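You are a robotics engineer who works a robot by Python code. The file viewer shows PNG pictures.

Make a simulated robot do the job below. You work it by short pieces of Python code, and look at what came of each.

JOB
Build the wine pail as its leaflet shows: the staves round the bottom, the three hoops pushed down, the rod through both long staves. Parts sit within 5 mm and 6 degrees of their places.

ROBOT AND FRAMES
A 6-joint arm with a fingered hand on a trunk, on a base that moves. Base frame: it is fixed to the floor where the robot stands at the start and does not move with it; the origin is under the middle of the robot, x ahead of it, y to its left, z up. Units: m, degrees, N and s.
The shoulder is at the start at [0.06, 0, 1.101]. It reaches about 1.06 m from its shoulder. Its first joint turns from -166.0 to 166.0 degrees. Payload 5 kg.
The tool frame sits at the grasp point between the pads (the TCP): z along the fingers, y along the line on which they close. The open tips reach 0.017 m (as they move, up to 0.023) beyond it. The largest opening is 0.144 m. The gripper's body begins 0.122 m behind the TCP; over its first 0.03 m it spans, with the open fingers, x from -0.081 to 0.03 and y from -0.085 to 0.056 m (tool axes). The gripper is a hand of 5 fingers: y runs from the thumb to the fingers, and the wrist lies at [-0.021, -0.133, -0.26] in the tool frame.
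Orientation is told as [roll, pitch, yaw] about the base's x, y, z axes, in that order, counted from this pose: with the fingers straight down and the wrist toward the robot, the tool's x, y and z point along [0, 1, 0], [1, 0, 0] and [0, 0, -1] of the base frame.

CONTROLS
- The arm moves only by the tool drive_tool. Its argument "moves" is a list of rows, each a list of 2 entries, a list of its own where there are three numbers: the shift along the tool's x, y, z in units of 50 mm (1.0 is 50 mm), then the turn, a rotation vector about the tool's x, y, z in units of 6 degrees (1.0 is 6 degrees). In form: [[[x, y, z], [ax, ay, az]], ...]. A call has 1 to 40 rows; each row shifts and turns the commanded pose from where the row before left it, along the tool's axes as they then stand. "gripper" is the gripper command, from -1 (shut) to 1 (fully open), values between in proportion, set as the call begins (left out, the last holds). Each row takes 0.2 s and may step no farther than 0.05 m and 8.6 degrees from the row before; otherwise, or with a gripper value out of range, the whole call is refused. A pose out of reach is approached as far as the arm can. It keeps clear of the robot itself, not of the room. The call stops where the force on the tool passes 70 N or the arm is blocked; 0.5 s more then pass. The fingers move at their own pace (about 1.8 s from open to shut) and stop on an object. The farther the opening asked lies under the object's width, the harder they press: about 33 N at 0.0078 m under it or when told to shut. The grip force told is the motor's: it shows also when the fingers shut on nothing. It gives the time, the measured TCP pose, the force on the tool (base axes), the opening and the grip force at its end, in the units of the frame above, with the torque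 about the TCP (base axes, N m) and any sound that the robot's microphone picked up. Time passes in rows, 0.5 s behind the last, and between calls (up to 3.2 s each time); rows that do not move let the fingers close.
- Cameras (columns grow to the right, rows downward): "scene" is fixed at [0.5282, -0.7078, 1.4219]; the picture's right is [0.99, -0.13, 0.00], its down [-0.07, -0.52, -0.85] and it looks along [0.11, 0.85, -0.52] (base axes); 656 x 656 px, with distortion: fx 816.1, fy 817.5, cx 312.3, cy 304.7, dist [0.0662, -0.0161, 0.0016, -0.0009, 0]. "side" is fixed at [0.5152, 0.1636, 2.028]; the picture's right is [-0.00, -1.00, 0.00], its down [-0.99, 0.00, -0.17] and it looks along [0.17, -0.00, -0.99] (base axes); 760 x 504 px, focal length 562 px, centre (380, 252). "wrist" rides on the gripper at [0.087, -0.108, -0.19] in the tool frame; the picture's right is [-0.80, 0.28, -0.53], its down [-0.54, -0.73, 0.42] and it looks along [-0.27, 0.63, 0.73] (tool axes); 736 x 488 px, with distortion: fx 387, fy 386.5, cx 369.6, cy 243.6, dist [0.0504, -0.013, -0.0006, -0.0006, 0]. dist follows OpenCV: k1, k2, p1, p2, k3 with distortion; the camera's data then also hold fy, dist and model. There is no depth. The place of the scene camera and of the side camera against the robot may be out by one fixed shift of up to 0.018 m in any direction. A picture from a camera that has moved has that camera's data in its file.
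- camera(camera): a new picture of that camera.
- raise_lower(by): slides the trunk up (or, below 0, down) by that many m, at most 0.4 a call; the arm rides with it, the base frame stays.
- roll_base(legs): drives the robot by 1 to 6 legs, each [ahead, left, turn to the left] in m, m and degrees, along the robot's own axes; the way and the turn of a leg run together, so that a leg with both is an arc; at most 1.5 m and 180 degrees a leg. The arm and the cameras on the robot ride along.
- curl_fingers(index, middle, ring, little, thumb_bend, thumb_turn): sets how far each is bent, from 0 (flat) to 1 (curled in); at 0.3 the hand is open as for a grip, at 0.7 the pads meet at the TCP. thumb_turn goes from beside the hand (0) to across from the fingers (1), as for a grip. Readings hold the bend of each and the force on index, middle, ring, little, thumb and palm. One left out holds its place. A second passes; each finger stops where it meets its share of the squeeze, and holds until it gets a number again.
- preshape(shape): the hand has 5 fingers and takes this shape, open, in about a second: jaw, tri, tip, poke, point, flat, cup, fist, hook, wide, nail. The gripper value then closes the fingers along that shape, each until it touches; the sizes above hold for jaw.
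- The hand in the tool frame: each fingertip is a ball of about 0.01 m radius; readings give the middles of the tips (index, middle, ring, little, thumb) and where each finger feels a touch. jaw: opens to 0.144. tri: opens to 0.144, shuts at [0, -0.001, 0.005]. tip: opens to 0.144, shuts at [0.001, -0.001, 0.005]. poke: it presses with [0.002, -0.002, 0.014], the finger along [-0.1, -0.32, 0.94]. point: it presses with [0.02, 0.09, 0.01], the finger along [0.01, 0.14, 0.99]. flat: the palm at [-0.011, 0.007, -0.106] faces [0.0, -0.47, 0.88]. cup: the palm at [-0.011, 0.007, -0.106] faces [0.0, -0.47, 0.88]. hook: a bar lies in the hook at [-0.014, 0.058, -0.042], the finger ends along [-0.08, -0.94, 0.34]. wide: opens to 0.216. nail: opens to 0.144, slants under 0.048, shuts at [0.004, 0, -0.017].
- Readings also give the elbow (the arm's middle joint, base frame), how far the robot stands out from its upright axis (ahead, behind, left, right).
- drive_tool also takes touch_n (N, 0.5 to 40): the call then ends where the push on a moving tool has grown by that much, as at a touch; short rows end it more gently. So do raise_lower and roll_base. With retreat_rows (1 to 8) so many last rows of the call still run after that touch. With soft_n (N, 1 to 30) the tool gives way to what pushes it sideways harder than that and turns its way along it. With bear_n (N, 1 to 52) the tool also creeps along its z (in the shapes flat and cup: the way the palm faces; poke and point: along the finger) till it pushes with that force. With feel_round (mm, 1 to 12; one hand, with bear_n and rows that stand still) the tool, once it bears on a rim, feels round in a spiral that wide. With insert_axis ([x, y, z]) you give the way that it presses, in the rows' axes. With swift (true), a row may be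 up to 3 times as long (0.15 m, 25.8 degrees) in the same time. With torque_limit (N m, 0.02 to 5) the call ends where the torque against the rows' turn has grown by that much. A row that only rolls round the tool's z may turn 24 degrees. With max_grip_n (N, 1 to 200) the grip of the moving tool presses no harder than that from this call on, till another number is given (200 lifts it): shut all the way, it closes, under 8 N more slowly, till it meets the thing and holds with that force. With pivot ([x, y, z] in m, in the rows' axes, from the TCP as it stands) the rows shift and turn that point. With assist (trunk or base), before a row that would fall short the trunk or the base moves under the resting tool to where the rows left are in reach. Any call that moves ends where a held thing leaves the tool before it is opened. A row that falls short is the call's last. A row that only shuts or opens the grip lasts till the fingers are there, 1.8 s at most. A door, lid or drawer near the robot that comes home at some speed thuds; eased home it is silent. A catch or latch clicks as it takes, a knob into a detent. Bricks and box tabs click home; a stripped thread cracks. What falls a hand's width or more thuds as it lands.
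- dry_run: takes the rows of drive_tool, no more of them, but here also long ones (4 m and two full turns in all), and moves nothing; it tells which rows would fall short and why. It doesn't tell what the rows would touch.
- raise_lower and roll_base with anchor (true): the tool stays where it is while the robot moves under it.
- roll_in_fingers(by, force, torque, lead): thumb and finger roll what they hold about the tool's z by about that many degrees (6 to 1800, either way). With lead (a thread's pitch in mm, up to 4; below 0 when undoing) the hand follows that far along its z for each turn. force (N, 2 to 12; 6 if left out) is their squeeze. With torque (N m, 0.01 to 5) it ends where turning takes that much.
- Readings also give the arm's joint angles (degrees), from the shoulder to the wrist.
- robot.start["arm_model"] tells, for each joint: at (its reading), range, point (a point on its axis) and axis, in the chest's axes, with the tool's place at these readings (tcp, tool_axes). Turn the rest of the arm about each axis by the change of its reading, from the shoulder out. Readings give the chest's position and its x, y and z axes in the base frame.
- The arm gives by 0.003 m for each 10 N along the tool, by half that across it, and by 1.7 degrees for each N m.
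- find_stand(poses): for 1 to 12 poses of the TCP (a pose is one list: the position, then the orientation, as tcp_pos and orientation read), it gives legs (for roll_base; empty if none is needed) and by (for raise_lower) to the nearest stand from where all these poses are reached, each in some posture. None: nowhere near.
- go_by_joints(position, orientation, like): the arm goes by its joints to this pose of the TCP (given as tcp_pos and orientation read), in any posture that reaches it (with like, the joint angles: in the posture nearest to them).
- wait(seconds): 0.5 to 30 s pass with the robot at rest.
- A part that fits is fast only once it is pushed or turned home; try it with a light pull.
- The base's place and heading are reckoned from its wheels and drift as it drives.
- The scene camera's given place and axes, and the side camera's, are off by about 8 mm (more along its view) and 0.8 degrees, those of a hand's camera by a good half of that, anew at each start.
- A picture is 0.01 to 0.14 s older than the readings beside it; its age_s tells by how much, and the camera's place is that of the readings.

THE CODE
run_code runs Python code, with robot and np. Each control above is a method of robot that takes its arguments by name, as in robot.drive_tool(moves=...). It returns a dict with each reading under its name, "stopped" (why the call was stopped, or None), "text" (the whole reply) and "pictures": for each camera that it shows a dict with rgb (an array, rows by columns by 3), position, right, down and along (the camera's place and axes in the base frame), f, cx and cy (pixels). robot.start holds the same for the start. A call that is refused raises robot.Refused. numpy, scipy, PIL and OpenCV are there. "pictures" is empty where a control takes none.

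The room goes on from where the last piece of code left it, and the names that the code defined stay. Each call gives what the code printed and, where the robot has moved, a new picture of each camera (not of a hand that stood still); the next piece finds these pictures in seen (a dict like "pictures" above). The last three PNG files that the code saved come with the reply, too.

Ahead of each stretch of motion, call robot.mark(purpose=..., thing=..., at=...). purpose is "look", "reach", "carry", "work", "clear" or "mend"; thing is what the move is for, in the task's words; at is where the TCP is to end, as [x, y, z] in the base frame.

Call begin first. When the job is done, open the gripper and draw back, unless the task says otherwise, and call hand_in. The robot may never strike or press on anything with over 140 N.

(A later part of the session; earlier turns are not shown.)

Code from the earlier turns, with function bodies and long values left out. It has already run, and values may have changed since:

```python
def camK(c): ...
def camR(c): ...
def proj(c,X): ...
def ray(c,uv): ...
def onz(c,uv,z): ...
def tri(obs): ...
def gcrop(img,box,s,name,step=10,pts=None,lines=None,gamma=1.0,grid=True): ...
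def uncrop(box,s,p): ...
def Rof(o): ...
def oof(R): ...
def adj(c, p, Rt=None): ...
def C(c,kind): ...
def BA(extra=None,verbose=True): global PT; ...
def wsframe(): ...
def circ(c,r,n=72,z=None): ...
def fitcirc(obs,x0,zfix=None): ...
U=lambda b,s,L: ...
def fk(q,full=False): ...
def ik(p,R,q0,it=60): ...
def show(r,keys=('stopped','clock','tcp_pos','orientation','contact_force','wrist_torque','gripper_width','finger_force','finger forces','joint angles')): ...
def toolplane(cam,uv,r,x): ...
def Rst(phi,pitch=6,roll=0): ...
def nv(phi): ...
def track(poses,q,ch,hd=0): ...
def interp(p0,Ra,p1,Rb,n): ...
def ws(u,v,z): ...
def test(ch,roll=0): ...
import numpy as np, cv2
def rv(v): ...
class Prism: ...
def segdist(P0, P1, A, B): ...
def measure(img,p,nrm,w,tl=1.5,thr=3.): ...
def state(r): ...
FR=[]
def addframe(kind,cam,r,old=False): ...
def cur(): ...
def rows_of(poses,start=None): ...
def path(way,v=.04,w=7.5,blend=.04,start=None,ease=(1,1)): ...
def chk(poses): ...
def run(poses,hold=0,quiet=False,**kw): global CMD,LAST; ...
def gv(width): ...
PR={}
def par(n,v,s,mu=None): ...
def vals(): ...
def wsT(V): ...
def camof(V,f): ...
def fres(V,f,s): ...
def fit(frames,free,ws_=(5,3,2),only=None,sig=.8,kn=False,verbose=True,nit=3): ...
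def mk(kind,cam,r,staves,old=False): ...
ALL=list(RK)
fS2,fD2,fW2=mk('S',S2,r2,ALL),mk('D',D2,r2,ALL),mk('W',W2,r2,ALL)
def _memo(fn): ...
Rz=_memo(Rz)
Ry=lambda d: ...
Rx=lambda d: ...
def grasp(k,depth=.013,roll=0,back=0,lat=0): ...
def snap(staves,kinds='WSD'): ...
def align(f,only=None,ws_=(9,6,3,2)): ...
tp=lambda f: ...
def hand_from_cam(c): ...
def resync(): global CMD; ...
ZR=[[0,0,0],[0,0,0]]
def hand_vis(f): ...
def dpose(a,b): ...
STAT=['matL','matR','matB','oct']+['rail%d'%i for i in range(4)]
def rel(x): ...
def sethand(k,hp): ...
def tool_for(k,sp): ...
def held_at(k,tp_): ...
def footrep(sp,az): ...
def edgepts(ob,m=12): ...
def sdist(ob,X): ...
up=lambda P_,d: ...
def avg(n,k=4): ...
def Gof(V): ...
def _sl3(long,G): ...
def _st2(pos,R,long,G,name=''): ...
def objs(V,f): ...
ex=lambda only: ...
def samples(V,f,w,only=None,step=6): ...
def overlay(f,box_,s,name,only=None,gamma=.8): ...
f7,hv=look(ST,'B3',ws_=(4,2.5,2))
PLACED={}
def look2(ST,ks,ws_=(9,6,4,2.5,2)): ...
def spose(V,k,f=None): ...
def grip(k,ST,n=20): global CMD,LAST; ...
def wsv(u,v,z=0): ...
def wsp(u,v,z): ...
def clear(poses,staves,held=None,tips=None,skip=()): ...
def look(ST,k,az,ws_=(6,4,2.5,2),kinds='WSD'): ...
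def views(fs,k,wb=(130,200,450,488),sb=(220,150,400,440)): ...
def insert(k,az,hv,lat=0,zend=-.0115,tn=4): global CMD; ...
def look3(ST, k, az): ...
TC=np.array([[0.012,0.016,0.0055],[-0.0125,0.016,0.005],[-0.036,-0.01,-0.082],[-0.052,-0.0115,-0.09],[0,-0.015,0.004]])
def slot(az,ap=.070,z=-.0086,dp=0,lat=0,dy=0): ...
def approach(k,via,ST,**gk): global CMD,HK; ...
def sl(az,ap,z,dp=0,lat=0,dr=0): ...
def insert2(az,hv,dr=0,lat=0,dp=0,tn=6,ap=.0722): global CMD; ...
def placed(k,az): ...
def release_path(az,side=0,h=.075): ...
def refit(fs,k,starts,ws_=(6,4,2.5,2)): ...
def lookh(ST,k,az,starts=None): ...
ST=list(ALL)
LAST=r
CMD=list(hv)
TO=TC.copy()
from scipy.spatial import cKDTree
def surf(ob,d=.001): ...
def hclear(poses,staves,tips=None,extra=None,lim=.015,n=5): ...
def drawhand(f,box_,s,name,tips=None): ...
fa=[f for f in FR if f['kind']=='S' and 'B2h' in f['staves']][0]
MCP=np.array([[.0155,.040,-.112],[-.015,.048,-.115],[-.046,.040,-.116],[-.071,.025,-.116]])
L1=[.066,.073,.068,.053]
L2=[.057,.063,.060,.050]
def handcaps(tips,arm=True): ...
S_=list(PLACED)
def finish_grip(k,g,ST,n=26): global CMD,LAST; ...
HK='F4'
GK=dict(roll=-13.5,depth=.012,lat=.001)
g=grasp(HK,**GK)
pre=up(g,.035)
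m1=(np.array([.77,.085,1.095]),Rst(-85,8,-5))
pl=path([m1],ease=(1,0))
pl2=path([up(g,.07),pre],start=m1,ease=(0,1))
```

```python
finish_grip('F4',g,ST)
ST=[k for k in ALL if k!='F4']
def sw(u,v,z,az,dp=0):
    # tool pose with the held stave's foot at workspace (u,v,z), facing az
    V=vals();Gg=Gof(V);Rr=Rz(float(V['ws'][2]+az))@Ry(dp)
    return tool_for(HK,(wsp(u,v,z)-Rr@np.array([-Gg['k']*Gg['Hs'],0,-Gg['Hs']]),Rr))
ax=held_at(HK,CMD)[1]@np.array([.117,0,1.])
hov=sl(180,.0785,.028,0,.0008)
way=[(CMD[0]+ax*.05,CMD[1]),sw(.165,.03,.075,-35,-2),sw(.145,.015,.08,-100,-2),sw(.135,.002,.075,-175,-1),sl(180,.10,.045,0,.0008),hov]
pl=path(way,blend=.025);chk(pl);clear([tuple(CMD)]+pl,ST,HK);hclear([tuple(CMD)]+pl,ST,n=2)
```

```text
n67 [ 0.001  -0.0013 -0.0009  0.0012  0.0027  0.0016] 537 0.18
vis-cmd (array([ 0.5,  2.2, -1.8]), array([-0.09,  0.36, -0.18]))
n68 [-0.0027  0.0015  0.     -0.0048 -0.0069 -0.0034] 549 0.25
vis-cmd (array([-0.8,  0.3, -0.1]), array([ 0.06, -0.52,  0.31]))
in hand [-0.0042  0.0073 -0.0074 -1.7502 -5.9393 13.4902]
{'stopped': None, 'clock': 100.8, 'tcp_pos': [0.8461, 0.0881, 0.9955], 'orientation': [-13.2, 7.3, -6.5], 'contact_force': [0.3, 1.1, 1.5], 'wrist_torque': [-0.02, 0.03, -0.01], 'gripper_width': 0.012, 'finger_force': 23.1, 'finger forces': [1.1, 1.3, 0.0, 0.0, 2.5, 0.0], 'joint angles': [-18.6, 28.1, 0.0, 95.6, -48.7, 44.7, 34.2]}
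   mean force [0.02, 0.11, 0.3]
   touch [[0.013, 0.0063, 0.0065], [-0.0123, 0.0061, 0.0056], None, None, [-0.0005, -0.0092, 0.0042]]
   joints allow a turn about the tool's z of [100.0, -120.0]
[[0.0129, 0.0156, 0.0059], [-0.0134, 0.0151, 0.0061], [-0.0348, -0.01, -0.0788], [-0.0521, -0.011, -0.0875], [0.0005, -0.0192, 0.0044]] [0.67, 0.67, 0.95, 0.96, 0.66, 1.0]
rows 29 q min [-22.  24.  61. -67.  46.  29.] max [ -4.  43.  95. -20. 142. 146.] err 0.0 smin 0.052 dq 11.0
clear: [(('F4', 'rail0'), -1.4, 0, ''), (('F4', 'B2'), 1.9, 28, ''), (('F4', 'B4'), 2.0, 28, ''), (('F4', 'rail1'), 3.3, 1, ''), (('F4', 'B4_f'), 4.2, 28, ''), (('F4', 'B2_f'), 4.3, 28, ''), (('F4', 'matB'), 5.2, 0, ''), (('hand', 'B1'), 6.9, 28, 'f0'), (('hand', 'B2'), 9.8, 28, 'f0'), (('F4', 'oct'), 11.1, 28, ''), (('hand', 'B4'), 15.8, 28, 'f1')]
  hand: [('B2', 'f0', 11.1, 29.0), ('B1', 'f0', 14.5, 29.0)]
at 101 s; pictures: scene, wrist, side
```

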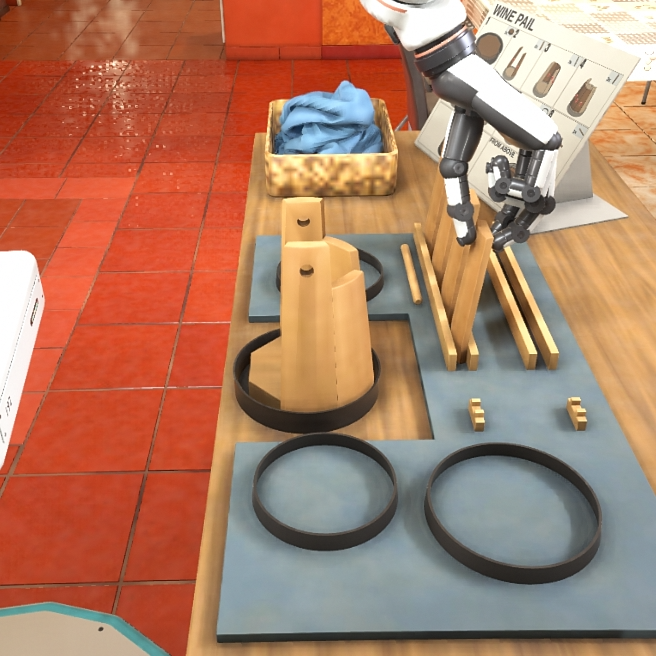

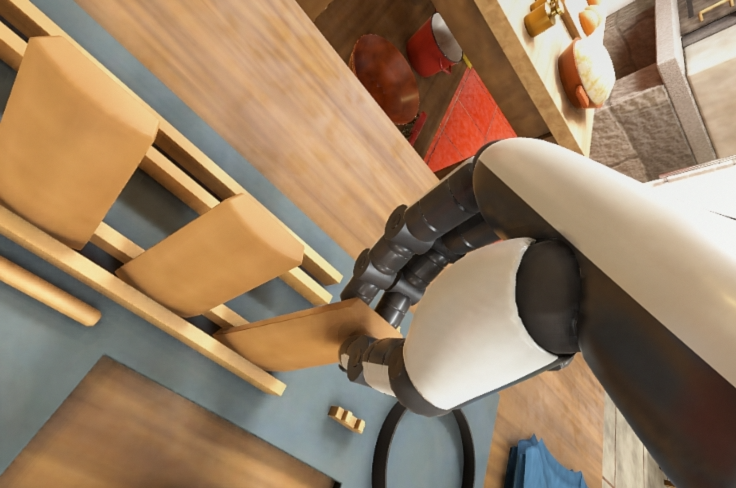

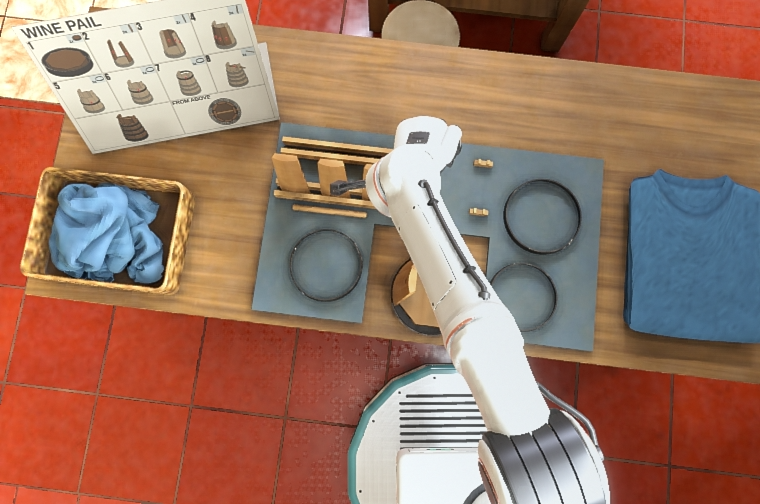

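```python
r=robot.drive_tool(moves=[ZR]);LAST=r;print(r['finger forces'],r['fingertips'])
hov=sl(180,.092,.033,0,.0008)
way=[(CMD[0]+ax*.05,CMD[1]),sw(.165,.03,.075,-35,-2),sw(.145,.015,.075,-100,-2),sw(.13,.002,.065,-175,-1),hov]
pl=path(way,blend=.025);chk(pl);clear([tuple(CMD)]+pl,ST,HK)
if r['finger forces'][4]>12:
    robot.mark(purpose='carry',thing='short stave',at=list(map(float,sl(180,.0722,-.0086)[0])))
    run(pl);print(LAST['fingertips'])
    fs,hv=lookh(ST,HK,180,(0,2,-2));views(fs,'F4h',sb=(240,150,420,440))
```

```text
[13.8, 9.7, 0.0, 0.1, 23.2, 0.0] [[0.0131, 0.0142, 0.0057], [-0.0133, 0.0146, 0.0052], [-0.0345, -0.01, -0.0878], [-0.0507, -0.0095, -0.0969], [0.0, -0.0151, 0.0037]]
rows 28 q min [-22.  24.  63. -66.  46.  28.] max [ -4.  43.  95. -22. 140. 145.] err 0.0 smin 0.055 dq 9.0
clear: [(('F4', 'rail0'), -1.3, 0, ''), (('F4', 'rail1'), 3.2, 1, ''), (('F4', 'matB'), 5.3, 0, ''), (('hand', 'B1'), 12.6, 27, 'f0'), (('F4', 'B2'), 13.2, 27, ''), (('F4', 'B2_f'), 13.3, 27, ''), (('F4', 'B4_f'), 13.7, 27, ''), (('F4', 'B4'), 14.4, 27, ''), (('hand', 'B2'), 15.1, 27, 'f0')]
{'stopped': None, 'clock': 107.6, 'tcp_pos': [0.717, 0.0446, 1.0282], 'orientation': [-12.5, 5.6, 173.5], 'contact_force': [-0.9, 0.7, -0.7], 'wrist_torque': [-0.01, -0.01, -0.01], 'gripper_width': 0.0099, 'finger_force': 26.0, 'finger forces': [13.5, 10.6, 0.0, 0.0, 23.8, 0.0], 'joint angles': [-3.9, 31.7, 0.0, 85.4, -21.9, 113.5, 144.9]}
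   touch [[0.0109, 0.0074, 0.0053], [-0.0133, 0.0064, 0.0047], None, None, [-0.0015, -0.0074, 0.0043]]
   joints allow a turn about the tool's z of [40.0, -170.0]
  off mm [ 2.7 -3.3  1.5] deg [ 0.15  0.27 -0.11]
[[0.0121, 0.0146, 0.0053], [-0.0133, 0.0146, 0.0052], [-0.0362, -0.0061, -0.093], [-0.0537, -0.0071, -0.1002], [0.0, -0.0151, 0.0037]]
n69 [-0.0001 -0.0003 -0.0008  0.0013  0.0023 -0.0009] 102 0.11
vis-reading (array([-2.3,  0.1,  0.1]), array([ 0.05, -0.08,  0.  ])) vis-cmd (array([ 0.4, -3.2,  1.7]), array([ 0.2 ,  0.19, -0.11]))
[-0.0036  0.0062 -0.0077 -0.5228 -6.081  11.9499] 129.9
[-0.0036  0.0062 -0.0076 -0.5199 -6.0773 11.9522] 129.5
[-0.0036  0.0062 -0.0076 -0.5135 -6.0636 11.9724] 130.2
foot ap 91.8 lat 1.0 z 34.5 | top ap 73.1 lat 3.3 z 204.0 | yaw,pitch,roll [ 1.9 -0.4 -0.6]
at 108 s; pictures: scene, wrist, side, v.png
```

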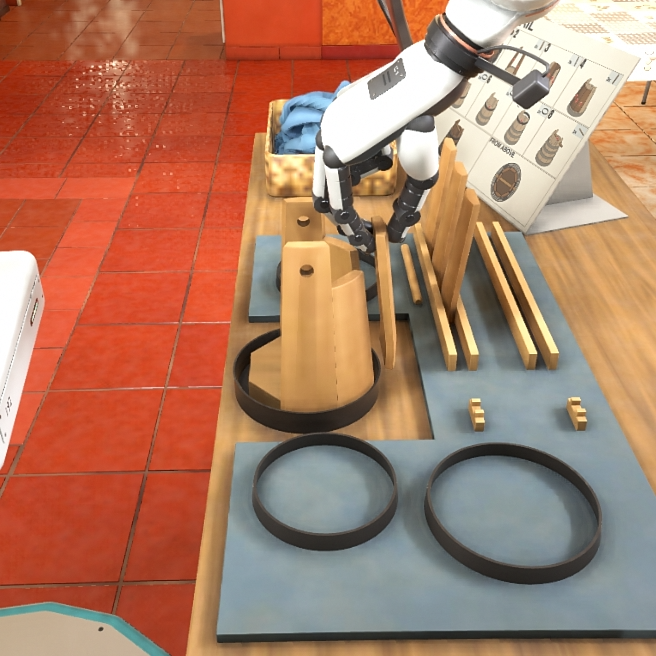

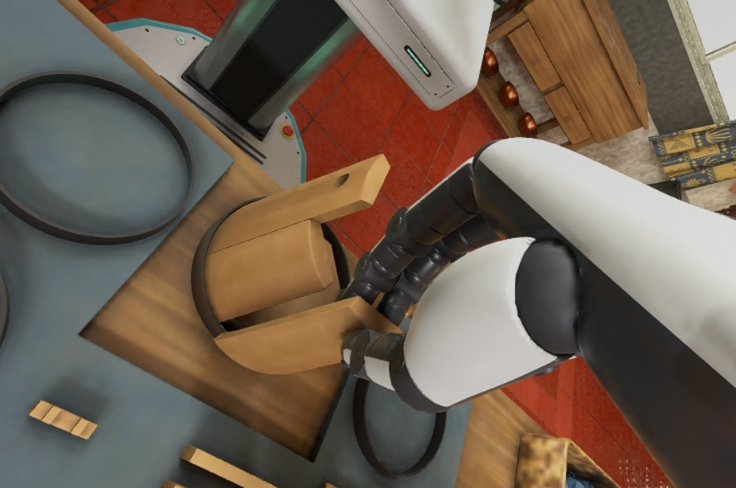

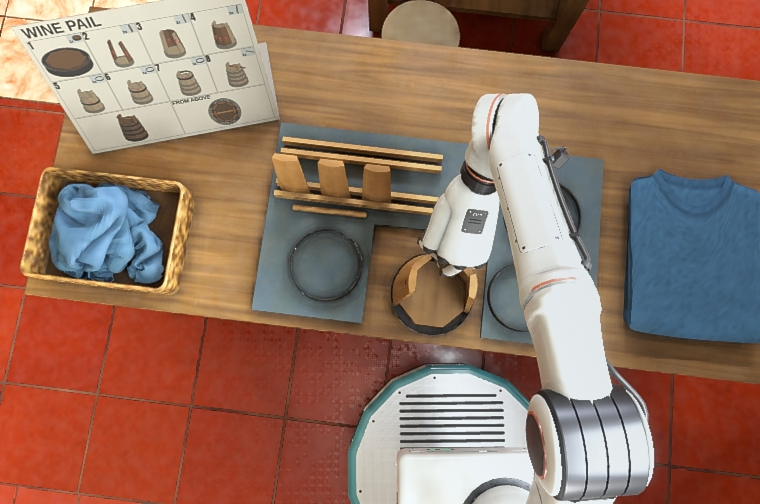

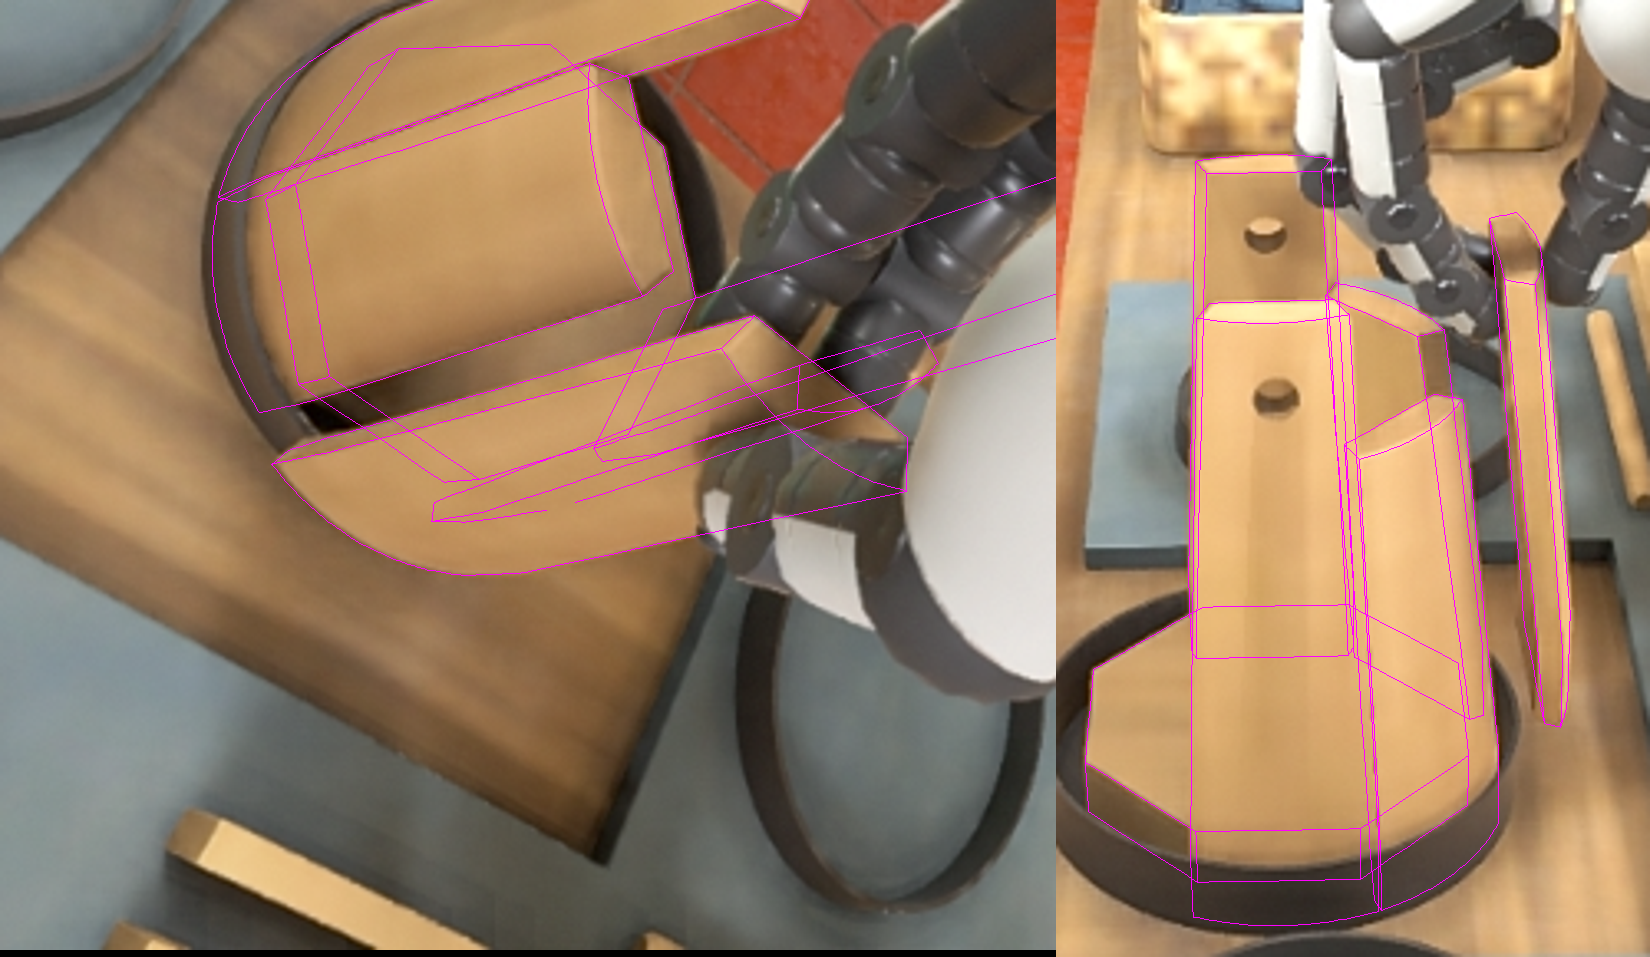

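```python
CMD=list(hv)
e0=sl(180,.078,.026,-.3,.0006);e1=sl(180,.0712,.024,-.4,.0002);e3=sl(180,.0722,-.0086)
hclear([tuple(CMD),e0,e1,e3],list(PLACED),lim=.01)
run(path([e0],v=.006,ease=(1,0))+path([e1],v=.003,start=e0,ease=(0,1)),touch_n=6)
fs,hv=lookh(ST,HK,180,(0,))
for k in ('B4','B2'): PR[k][1]=PR[k][0].copy()
fit(list(fs.values()),['B4','B2'],only=['B4','B2'],ws_=(3,2),verbose=False)
for k in ('B4','B2'): print(k,footrep(spose(vals(),k),PLACED[k]))
views(fs,'F4h',wb=(170,200,420,420),sb=(270,200,420,440))
```

```text
hand: [('B4', 'f1', -1.5, 2.6), ('B2', 'f0', 2.6, 2.6), ('B3', 'f2', 4.7, 3.0), ('B1', 'f0', 6.9, 3.0), ('B3', 'f3', 8.8, 3.0)]
{'stopped': None, 'clock': 109.7, 'tcp_pos': [0.6952, 0.0519, 1.0198], 'orientation': [-12.0, 5.4, 172.5], 'contact_force': [-0.5, 0.0, -1.4], 'wrist_torque': [0.0, -0.03, -0.01], 'gripper_width': 0.0093, 'finger_force': 26.0, 'finger forces': [13.1, 10.8, 0.0, 0.0, 23.8, 0.1], 'joint angles': [-4.8, 29.4, 0.0, 90.5, -19.2, 109.3, 148.3]}
   touch [[0.0109, 0.0069, 0.0063], [-0.0133, 0.007, 0.0055], None, None, [-0.001, -0.0075, 0.0035]]
   joints allow a turn about the tool's z of [30.0, -170.0]
  off mm [0.4 0.1 2. ] deg [0.05 0.23 0.13]
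n72 [-0.0015 -0.     -0.0008 -0.0003 -0.      0.0017] 98 0.08
vis-reading (array([-1.1,  0.2, -1.2]), array([ 0.01, -0.12, -0.07])) vis-cmd (array([-0.7,  0.3,  0.8]), array([0.06, 0.11, 0.06]))
[-0.0036  0.0058 -0.008  -0.8581 -5.3733 12.0594] 94.5
foot ap 72.2 lat -1.6 z 25.3 | top ap 52.1 lat -1.5 z 194.6 | yaw,pitch,roll [0.3 0.1 0. ]
B4 foot ap 72.5 lat 0.2 z -8.8 | top ap 49.6 lat 0.5 z 160.2 | yaw,pitch,roll [ 0.8  1.  -0. ]
B2 foot ap 72.5 lat -1.7 z -9.0 | top ap 52.3 lat -1.1 z 160.3 | yaw,pitch,roll [ 1.2  0.1 -0.1]
at 110 s; pictures: scene, wrist, side, v.png
```

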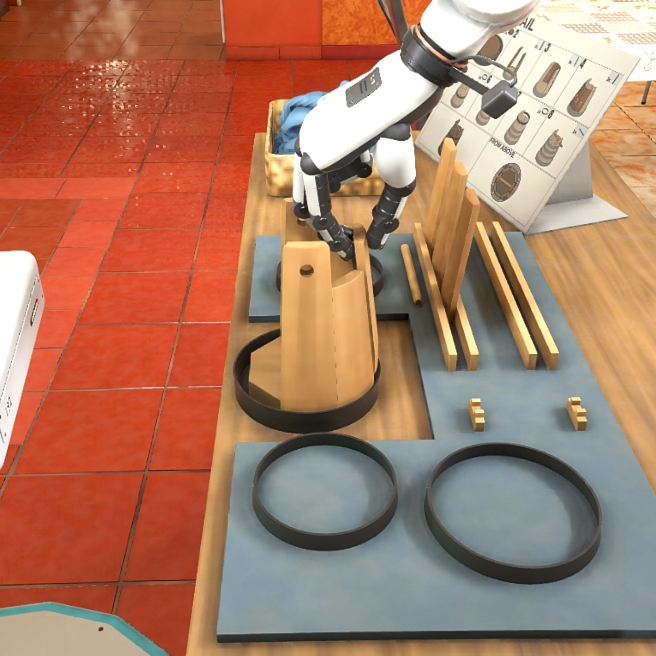

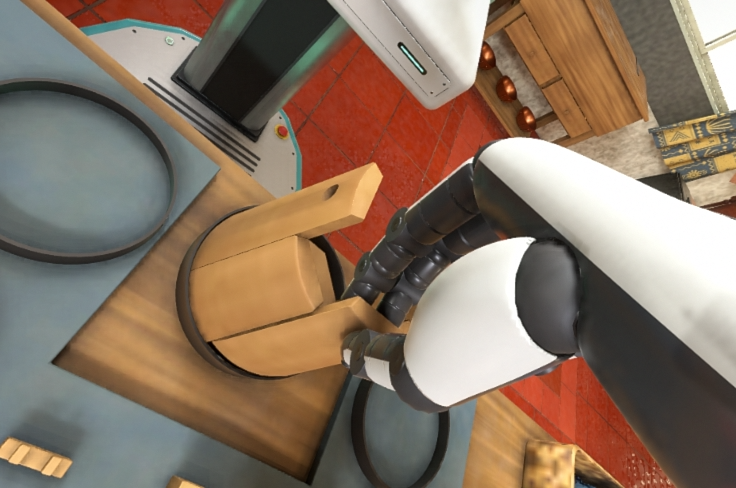

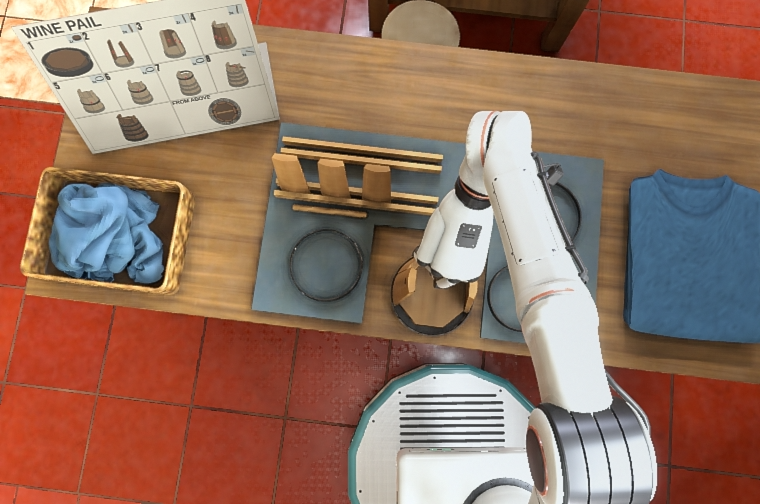

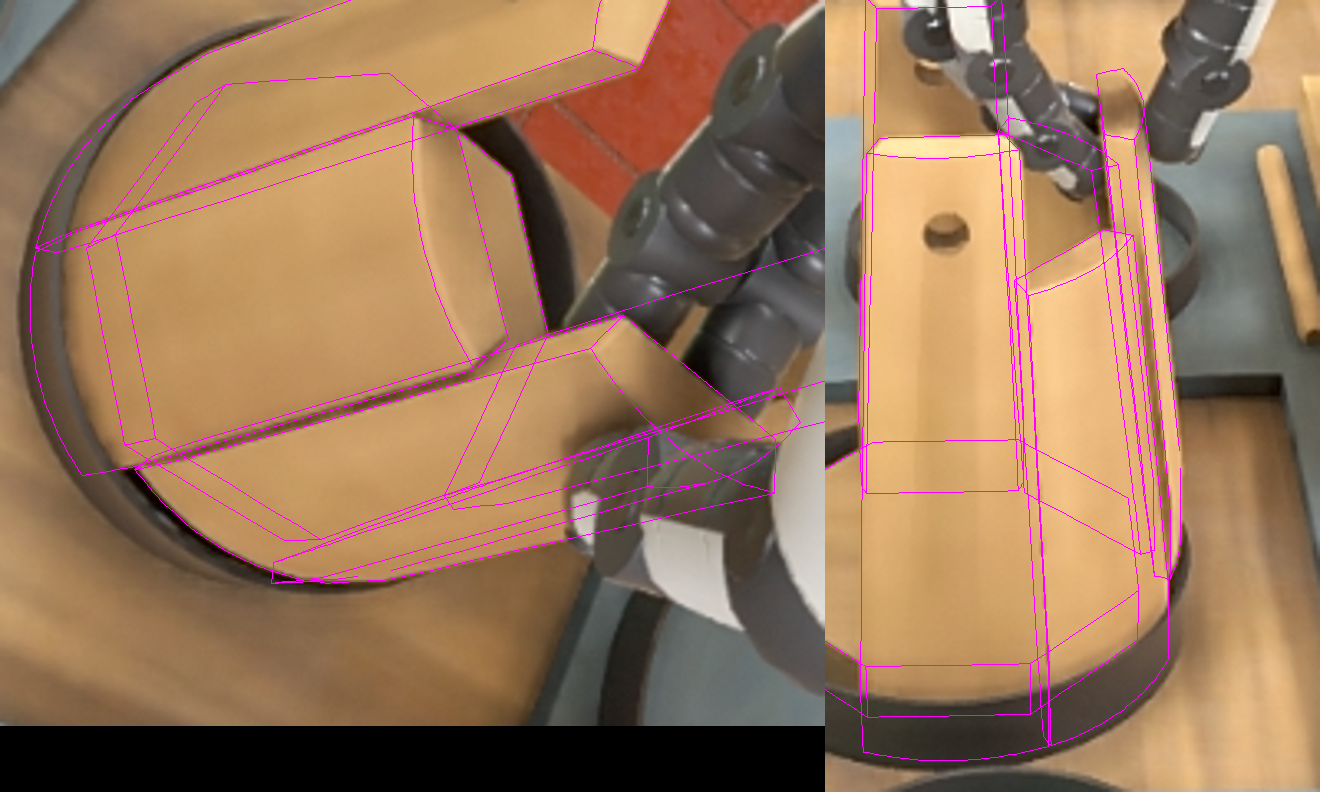

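```python
CMD=list(hv)
e2=sl(180,.0720,.006,.4,.0003);e3=sl(180,.0722,-.0112,.1,.0003)
run(path([e2],v=.004,ease=(1,0))+path([e3],v=.004,start=e2,ease=(0,1)),touch_n=8)
fs,hv=look3(ST,HK,180);views(fs,HK,wb=(150,170,420,420),sb=(270,200,420,440))
```

```text
{'stopped': "stopped in row 12: the force on the tool changed by as much as was asked; the commanded pose now lies on the row's line, as far along as the tool got", 'clock': 112.8, 'tcp_pos': [0.6964, 0.0528, 0.9865], 'orientation': [-12.1, 5.5, 172.8], 'contact_force': [-0.2, -0.4, 1.8], 'wrist_torque': [0.03, 0.03, -0.03], 'gripper_width': 0.0095, 'finger_force': 25.5, 'finger forces': [14.2, 11.3, 0.1, 0.1, 25.7, 0.1], 'joint angles': [-4.9, 31.7, 0.0, 91.8, -16.8, 104.2, 149.5]}
   touch [[0.0128, 0.0057, 0.0055], [-0.0132, 0.0068, 0.0055], None, None, [-0.0014, -0.0079, 0.0043]]
   joints allow a turn about the tool's z of [30.0, -160.0]
   stopped in row 12 the force on the tool changed by as much as was asked; the commanded pose now lies on the row's line, as far along as the tool got
  off mm [2.4 0.8 4.4] deg [ 0.07  0.03 -0.04]
n75 [ 0.0004 -0.0013 -0.0006  0.0017  0.0014 -0.0006] 83 0.09
vis-cmd (array([-1.7, -0.5, -0.8]), array([-0.02, -0.1 , -0.07]))
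if unslipped: foot ap 73.0 lat -2.1 z -7.5 | top ap 52.7 lat -1.7 z 161.8 | yaw,pitch,roll [ 0.6  0.2 -0.1]
fit: foot ap 72.4 lat 2.5 z -6.1 | top ap 53.4 lat 3.3 z 163.4 | yaw,pitch,roll [ 7.7 -0.3  0.6]
at 113 s; pictures: scene, wrist, side, v.png
```

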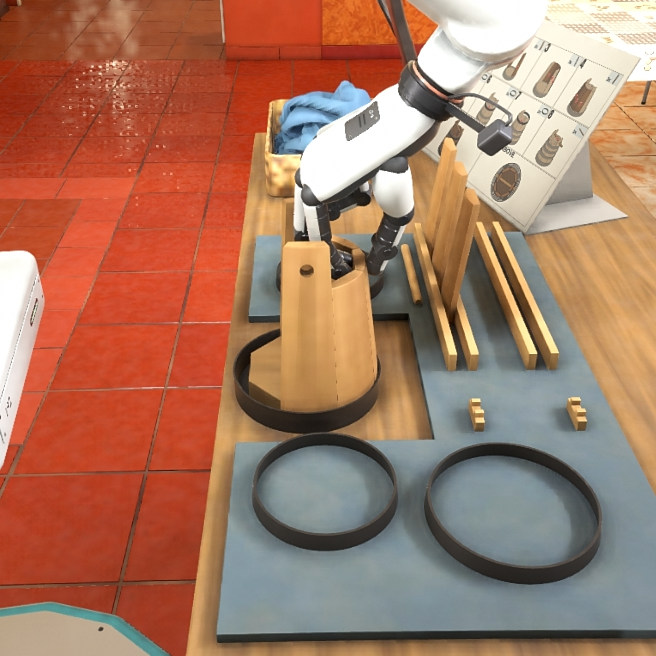

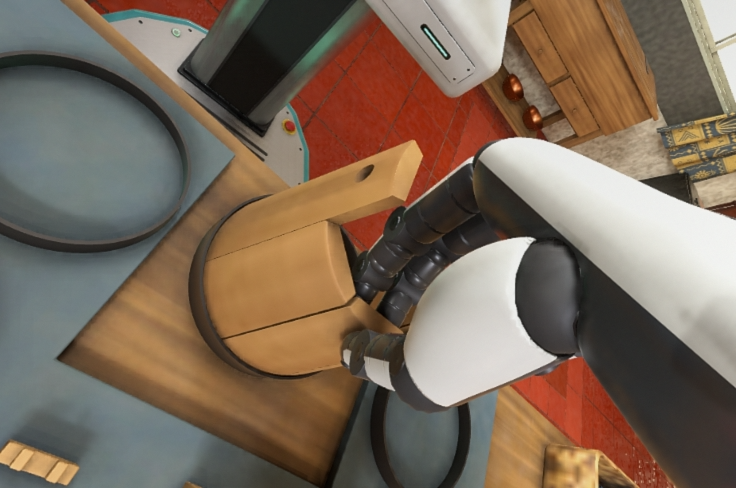

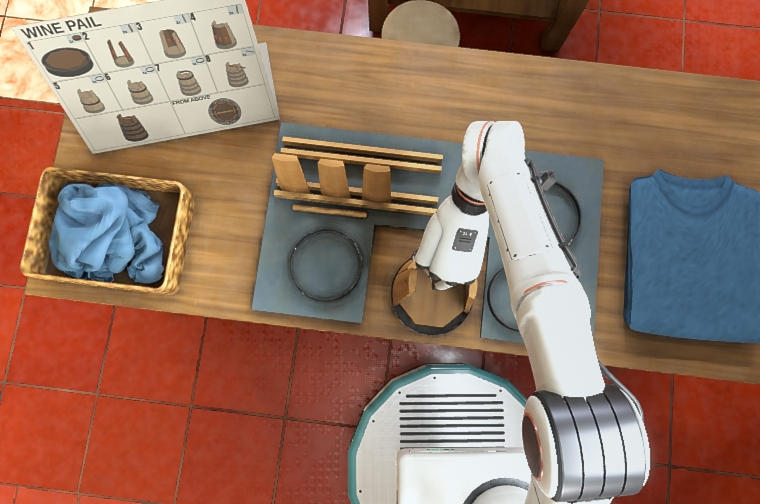

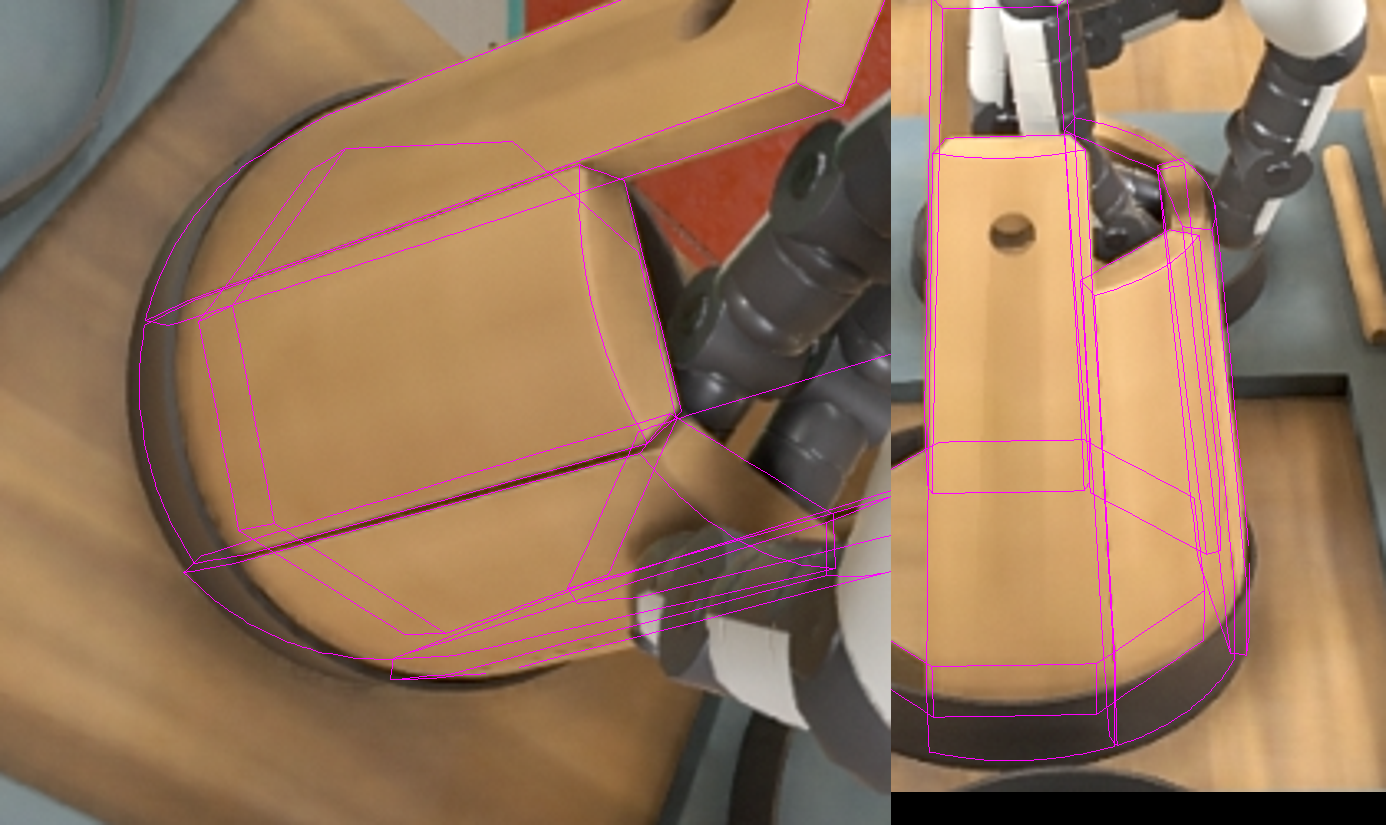

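```python
CMD=list(hv);ST=list(ALL);placed('F4',180)
rp=release_path(180,0,.085)
robot.mark(purpose='clear',thing='short stave',at=list(map(float,rp[-1][0])))
r=robot.drive_tool(moves=[ZR],gripper=gv(.036));LAST=r;print(r['fingertips'],r['finger forces'])
run(path(rp,v=.03,blend=.02))
fs,hv=look2(ST,['F4','B4','B2','B1','B3'],ws_=(2.5,2));views(fs,'F4',wb=(130,170,420,450),sb=(240,170,420,440))
CMD=list(hv);ch0=np.array(LAST['chest position'])
for dz in (0,-.08,-.14):
  print('dz',dz)
  for HK,az,ro in (('F3',45,-34),('F1',-45,0),('F2',0,-13.5)):
    g=grasp(HK,roll=ro,depth=.013);sethand(HK,g)
    T=track([g,up(g,.08),up(g,.2)],np.array([-20,30,90,-45,45,30.]),ch0+[0,0,dz]);T2=track(interp(*g,*sl(az,.12,.07),10)+[sl(az,.09,.033),sl(az,.0722,-.0086),up(sl(az,.0722,-.0086),.085)],T[0,:6],ch0+[0,0,dz])[-4:]
    print('  ',HK,az,'pick elbow',T[:,2].round(),T[:,6].max().round(1),'place elbow',T2[:,2].round(),'j6',T2[:,4].round(),'j7',T2[:,5].round(),'s',T2[:,7].min().round(3))
```

```text
[[0.0121, 0.0291, 0.0066], [-0.0118, 0.0282, 0.0042], [-0.0367, -0.0083, -0.0801], [-0.0523, -0.0104, -0.0888], [-0.0015, -0.0299, 0.0037]] [0.0, 0.0, 0.0, 0.0, 0.0, 0.0]
{'stopped': None, 'clock': 116.1, 'tcp_pos': [0.6942, 0.0524, 1.0698], 'orientation': [-12.0, 5.5, 172.9], 'contact_force': [0.1, -0.7, -0.1], 'wrist_torque': [-0.03, 0.03, 0.02], 'gripper_width': 0.0355, 'finger_force': 0.1, 'finger forces': [0.0, 0.0, 0.0, 0.0, 0.0, 0.1], 'joint angles': [-5.0, 25.9, 0.0, 88.0, -23.7, 117.5, 145.3]}
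   joints allow a turn about the tool's z of [30.0, -170.0]
  off mm [ 1.5 -0.2 -0.9] deg [-0.08  0.11  0.16]
n78 [-0.0005 -0.0011 -0.0011 -0.0003 -0.001   0.0015] 102 0.1
vis-reading (array([-1.5, -0.3,  0.2]), array([-0.  , -0.13, -0.05])) vis-cmd (array([-0. , -0.4, -0.7]), array([-0.08, -0.02,  0.11]))
F4 foot ap 72.6 lat -2.2 z -8.5 | top ap 52.6 lat -1.8 z 160.8 | yaw,pitch,roll [ 1.   0.1 -0. ]
B4 foot ap 72.5 lat -0.6 z -8.8 | top ap 52.7 lat 0.1 z 160.5 | yaw,pitch,roll [ 1.6 -0.  -0.1]
B2 foot ap 72.4 lat -2.3 z -9.2 | top ap 52.6 lat -1.7 z 160.2 | yaw,pitch,roll [ 1.7 -0.   0. ]
B1 foot ap 72.2 lat -2.1 z -8.9 | top ap 52.3 lat -1.0 z 160.5 | yaw,pitch,roll [ 2.5  0.  -0.1]
B3 foot ap 72.5 lat -1.3 z -8.6 | top ap 51.9 lat -1.2 z 160.6 | yaw,pitch,roll [1.7 0.2 0.2]
dz 0
   F3 45 pick elbow [73. 69. 57.] 0.0 place elbow [158. 157. 157. 151.] j6 [31. 24. 22. 30.] j7 [-4. 23. 55.  6.] s 0.037
   F1 -45 pick elbow [66. 60. 42.] 0.0 place elbow [128. 131. 133. 128.] j6 [76. 68. 60. 73.] j7 [90. 94. 99. 85.] s 0.116
   F2 0 pick elbow [71. 65. 50.] 0.0 place elbow [143. 143. 143. 138.] j6 [60. 50. 43. 55.] j7 [47. 53. 62. 43.] s 0.082
dz -0.08
   F3 45 pick elbow [69. 62. 41.] 0.0 place elbow [149. 150. 152. 143.] j6 [45. 37. 29. 43.] j7 [-24.  -9.   8. -16.] s 0.047
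   F1 -45 pick elbow [60. 50. 21.] 9.4 place elbow [121. 125. 128. 121.] j6 [89. 80. 72. 85.] j7 [79. 81. 86. 73.] s 0.13
   F2 0 pick elbow [65. 56. 26.] 0.0 place elbow [135. 136. 138. 130.] j6 [73. 63. 55. 68.] j7 [33. 37. 44. 29.] s 0.097
dz -0.14
   F3 45 pick elbow [64. 53.  0.] 4.6 place elbow [142. 143. 146. 136.] j6 [55. 46. 39. 52.] j7 [-32. -22. -10. -25.] s 0.056
   F1 -45 pick elbow [53. 37.  7.] 41.2 place elbow [114. 119. 123. 114.] j6 [99. 90. 81. 95.] j7 [70. 73. 77. 65.] s 0.128
   F2 0 pick elbow [59. 46. 16.] 29.0 place elbow [128. 130. 133. 123.] j6 [82. 73. 64. 77.] j7 [24. 28. 33. 21.] s 0.106
at 116 s; pictures: scene, wrist, side, v.png
```

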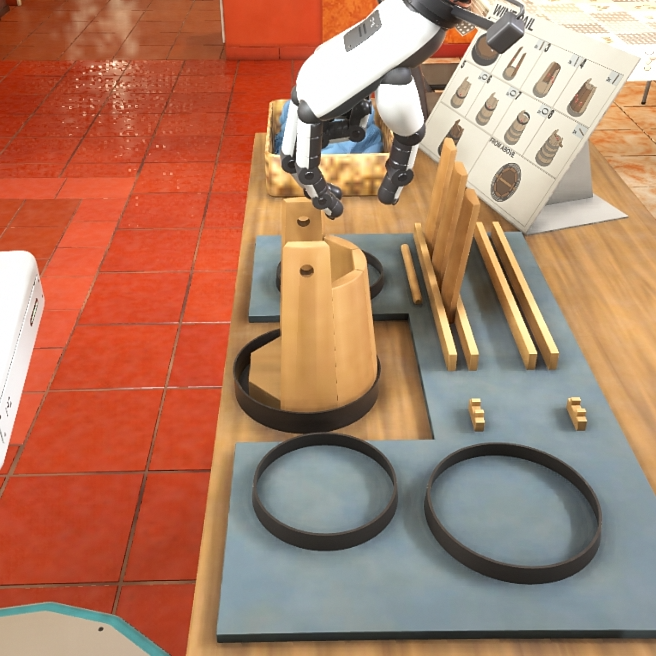

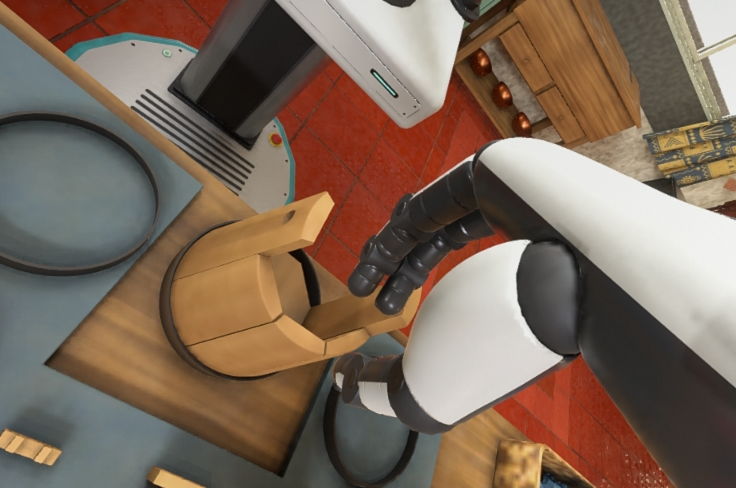

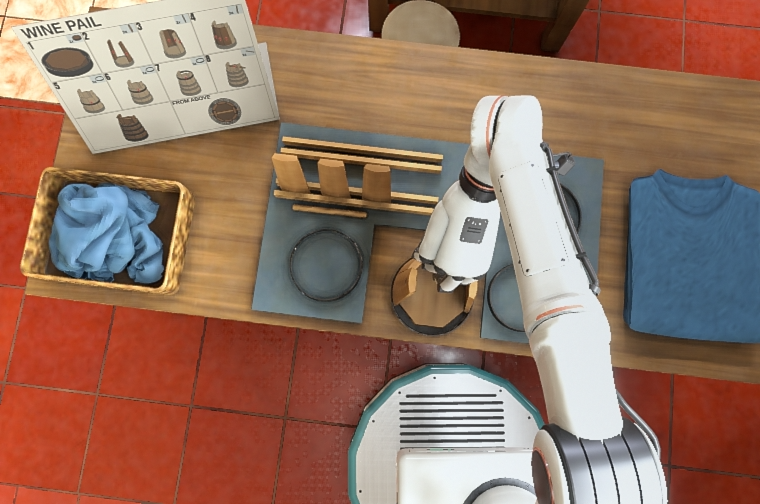

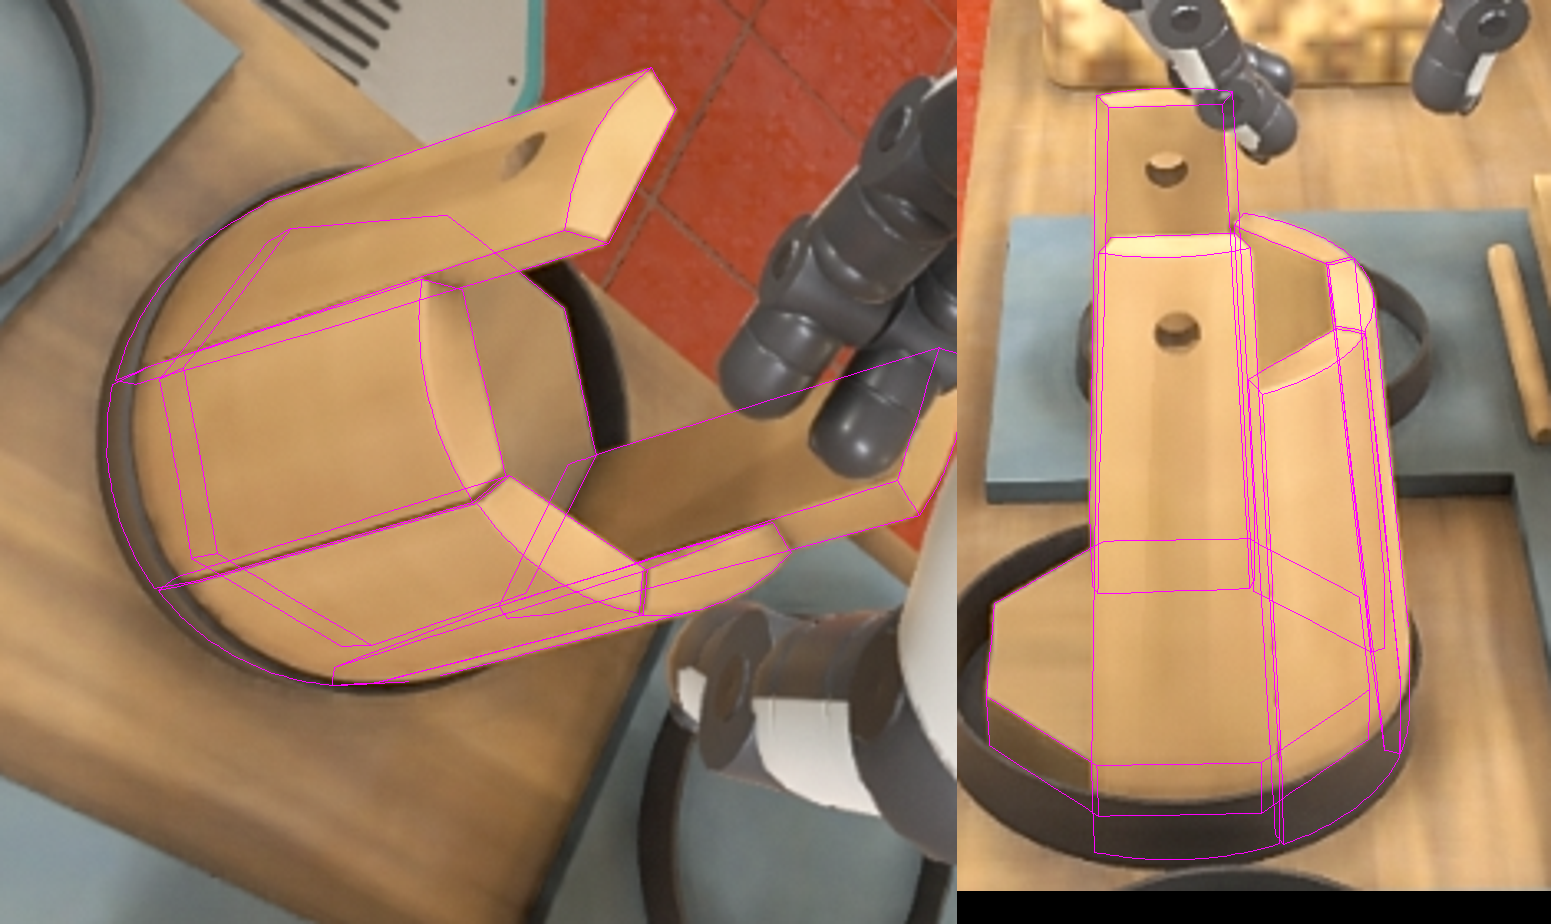

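```python
for ch in ((.10,.10,1.17),(.10,.14,1.17),(.09,.14,1.12),(.11,.18,1.17)):
  print('ch',ch)
  for HK,az,ro in (('F3',45,-34),('F1',-45,0),('F2',0,-13.5)):
    g=grasp(HK,roll=ro,depth=.013);sethand(HK,g)
    T=track([g,up(g,.08),up(g,.2)],np.array([-20,30,90,-45,45,30.]),np.array(ch));T2=track(interp(*g,*sl(az,.12,.07),10)+[sl(az,.09,.033),sl(az,.0722,-.0086),up(sl(az,.0722,-.0086),.085)],T[0,:6],np.array(ch))[-4:]
    print('  ',HK,az,'pick elbow',T[:,2].round(),T[:,6].max().round(1),'place elbow',T2[:,2].round(),'j6',T2[:,4].round(),'j7',T2[:,5].round(),'s',T2[:,7].min().round(3))
  for n,p,R in (('large',(.8,-.176,.845),Rst(-7.5,0)),('rod in',(.615,-.12,1.02),Rst(-7.5,0)),('hoop on',(.636,.06,.94),Rst(-7.5,0))):
    print('  ',n,track([(np.array(p),R)],np.array([10,10,110,-10,40,0.]),np.array(ch)).round(2))
```

```text
ch (0.1, 0.1, 1.17)
   F3 45 pick elbow [76. 72. 60.] 0.0 place elbow [151. 151. 151. 146.] j6 [19.  8.  8. 14.] j7 [-106. -121. -203.  -82.] s 0.013
   F1 -45 pick elbow [70. 65. 49.] 0.0 place elbow [132. 133. 134. 129.] j6 [62. 53. 46. 58.] j7 [76. 79. 86. 70.] s 0.09
   F2 0 pick elbow [73. 68. 54.] 0.0 place elbow [143. 142. 141. 136.] j6 [40. 32. 25. 38.] j7 [19. 27. 41. 17.] s 0.048
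   large [[ 28.98  45.56  93.63  61.89  16.14 -86.8    0.     0.03]]
   rod in [[ 34.95   2.88 128.43  41.87  25.26 -75.06   0.     0.05]]
   hoop on [[  7.33   6.76 138.93   2.67  -3.09  -0.98   0.02   0.01]]
ch (0.1, 0.14, 1.17)
   F3 45 pick elbow [79. 75. 64.] 0.0 place elbow [149. 149. 149. 145.] j6 [24. 15. 13. 18.] j7 [-126. -140. -184. -108.] s 0.021
   F1 -45 pick elbow [74. 69. 54.] 0.0 place elbow [134. 134. 135. 130.] j6 [58. 49. 42. 54.] j7 [71. 75. 82. 65.] s 0.083
   F2 0 pick elbow [77. 72. 58.] 0.0 place elbow [143. 142. 141. 136.] j6 [36. 28. 21. 35.] j7 [ 8. 17. 32.  8.] s 0.04
   large [[ 32.33  48.02  88.86  54.79  19.68 -83.85   0.     0.04]]
   rod in [[ 39.48   6.37 124.24  41.98  28.8  -80.34   0.     0.06]]
   hoop on [[  13.81    7.71  137.67  118.63    5.06 -126.27    0.      0.01]]
ch (0.09, 0.14, 1.12)
   F3 45 pick elbow [74. 69. 53.] 0.0 place elbow [143. 144. 146. 139.] j6 [31. 20. 12. 26.] j7 [-111. -111. -129.  -94.] s 0.022
   F1 -45 pick elbow [68. 61. 39.] 0.0 place elbow [128. 129. 130. 124.] j6 [65. 57. 49. 62.] j7 [63. 66. 71. 57.] s 0.095
   F2 0 pick elbow [71. 64. 44.] 0.0 place elbow [137. 136. 137. 130.] j6 [45. 37. 29. 44.] j7 [ 0.  7. 16.  0.] s 0.054
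   large [[ 31.83  43.93  87.62  40.81  23.07 -70.54   0.     0.04]]
   rod in [[ 38.62   3.04 120.07  29.89  34.56 -69.42   0.02   0.07]]
   hoop on [[ 13.43   2.05 134.74  27.25   8.43 -36.01   0.     0.02]]
ch (0.11, 0.18, 1.17)
   F3 45 pick elbow [84. 81. 70.] 0.0 place elbow [147. 148. 148. 144.] j6 [30. 21. 18. 23.] j7 [-139. -150. -178. -125.] s 0.03
   F1 -45 pick elbow [80. 75. 61.] 0.0 place elbow [136. 136. 136. 131.] j6 [54. 45. 38. 51.] j7 [66. 70. 78. 60.] s 0.075
   F2 0 pick elbow [82. 77. 64.] 0.0 place elbow [144. 142. 142. 137.] j6 [33. 25. 17. 33.] j7 [-6.  4. 19. -4.] s 0.032
   large [[ 36.    49.82  85.39  50.98  23.21 -84.49   0.     0.04]]
   rod in [[ 44.4    9.11 120.81  41.59  32.66 -85.62   0.     0.06]]
   hoop on [[  20.5     8.    137.29   98.93    9.17 -114.07    0.01    0.02]]
at 116 s; pictures: none, as the robot has not moved
```

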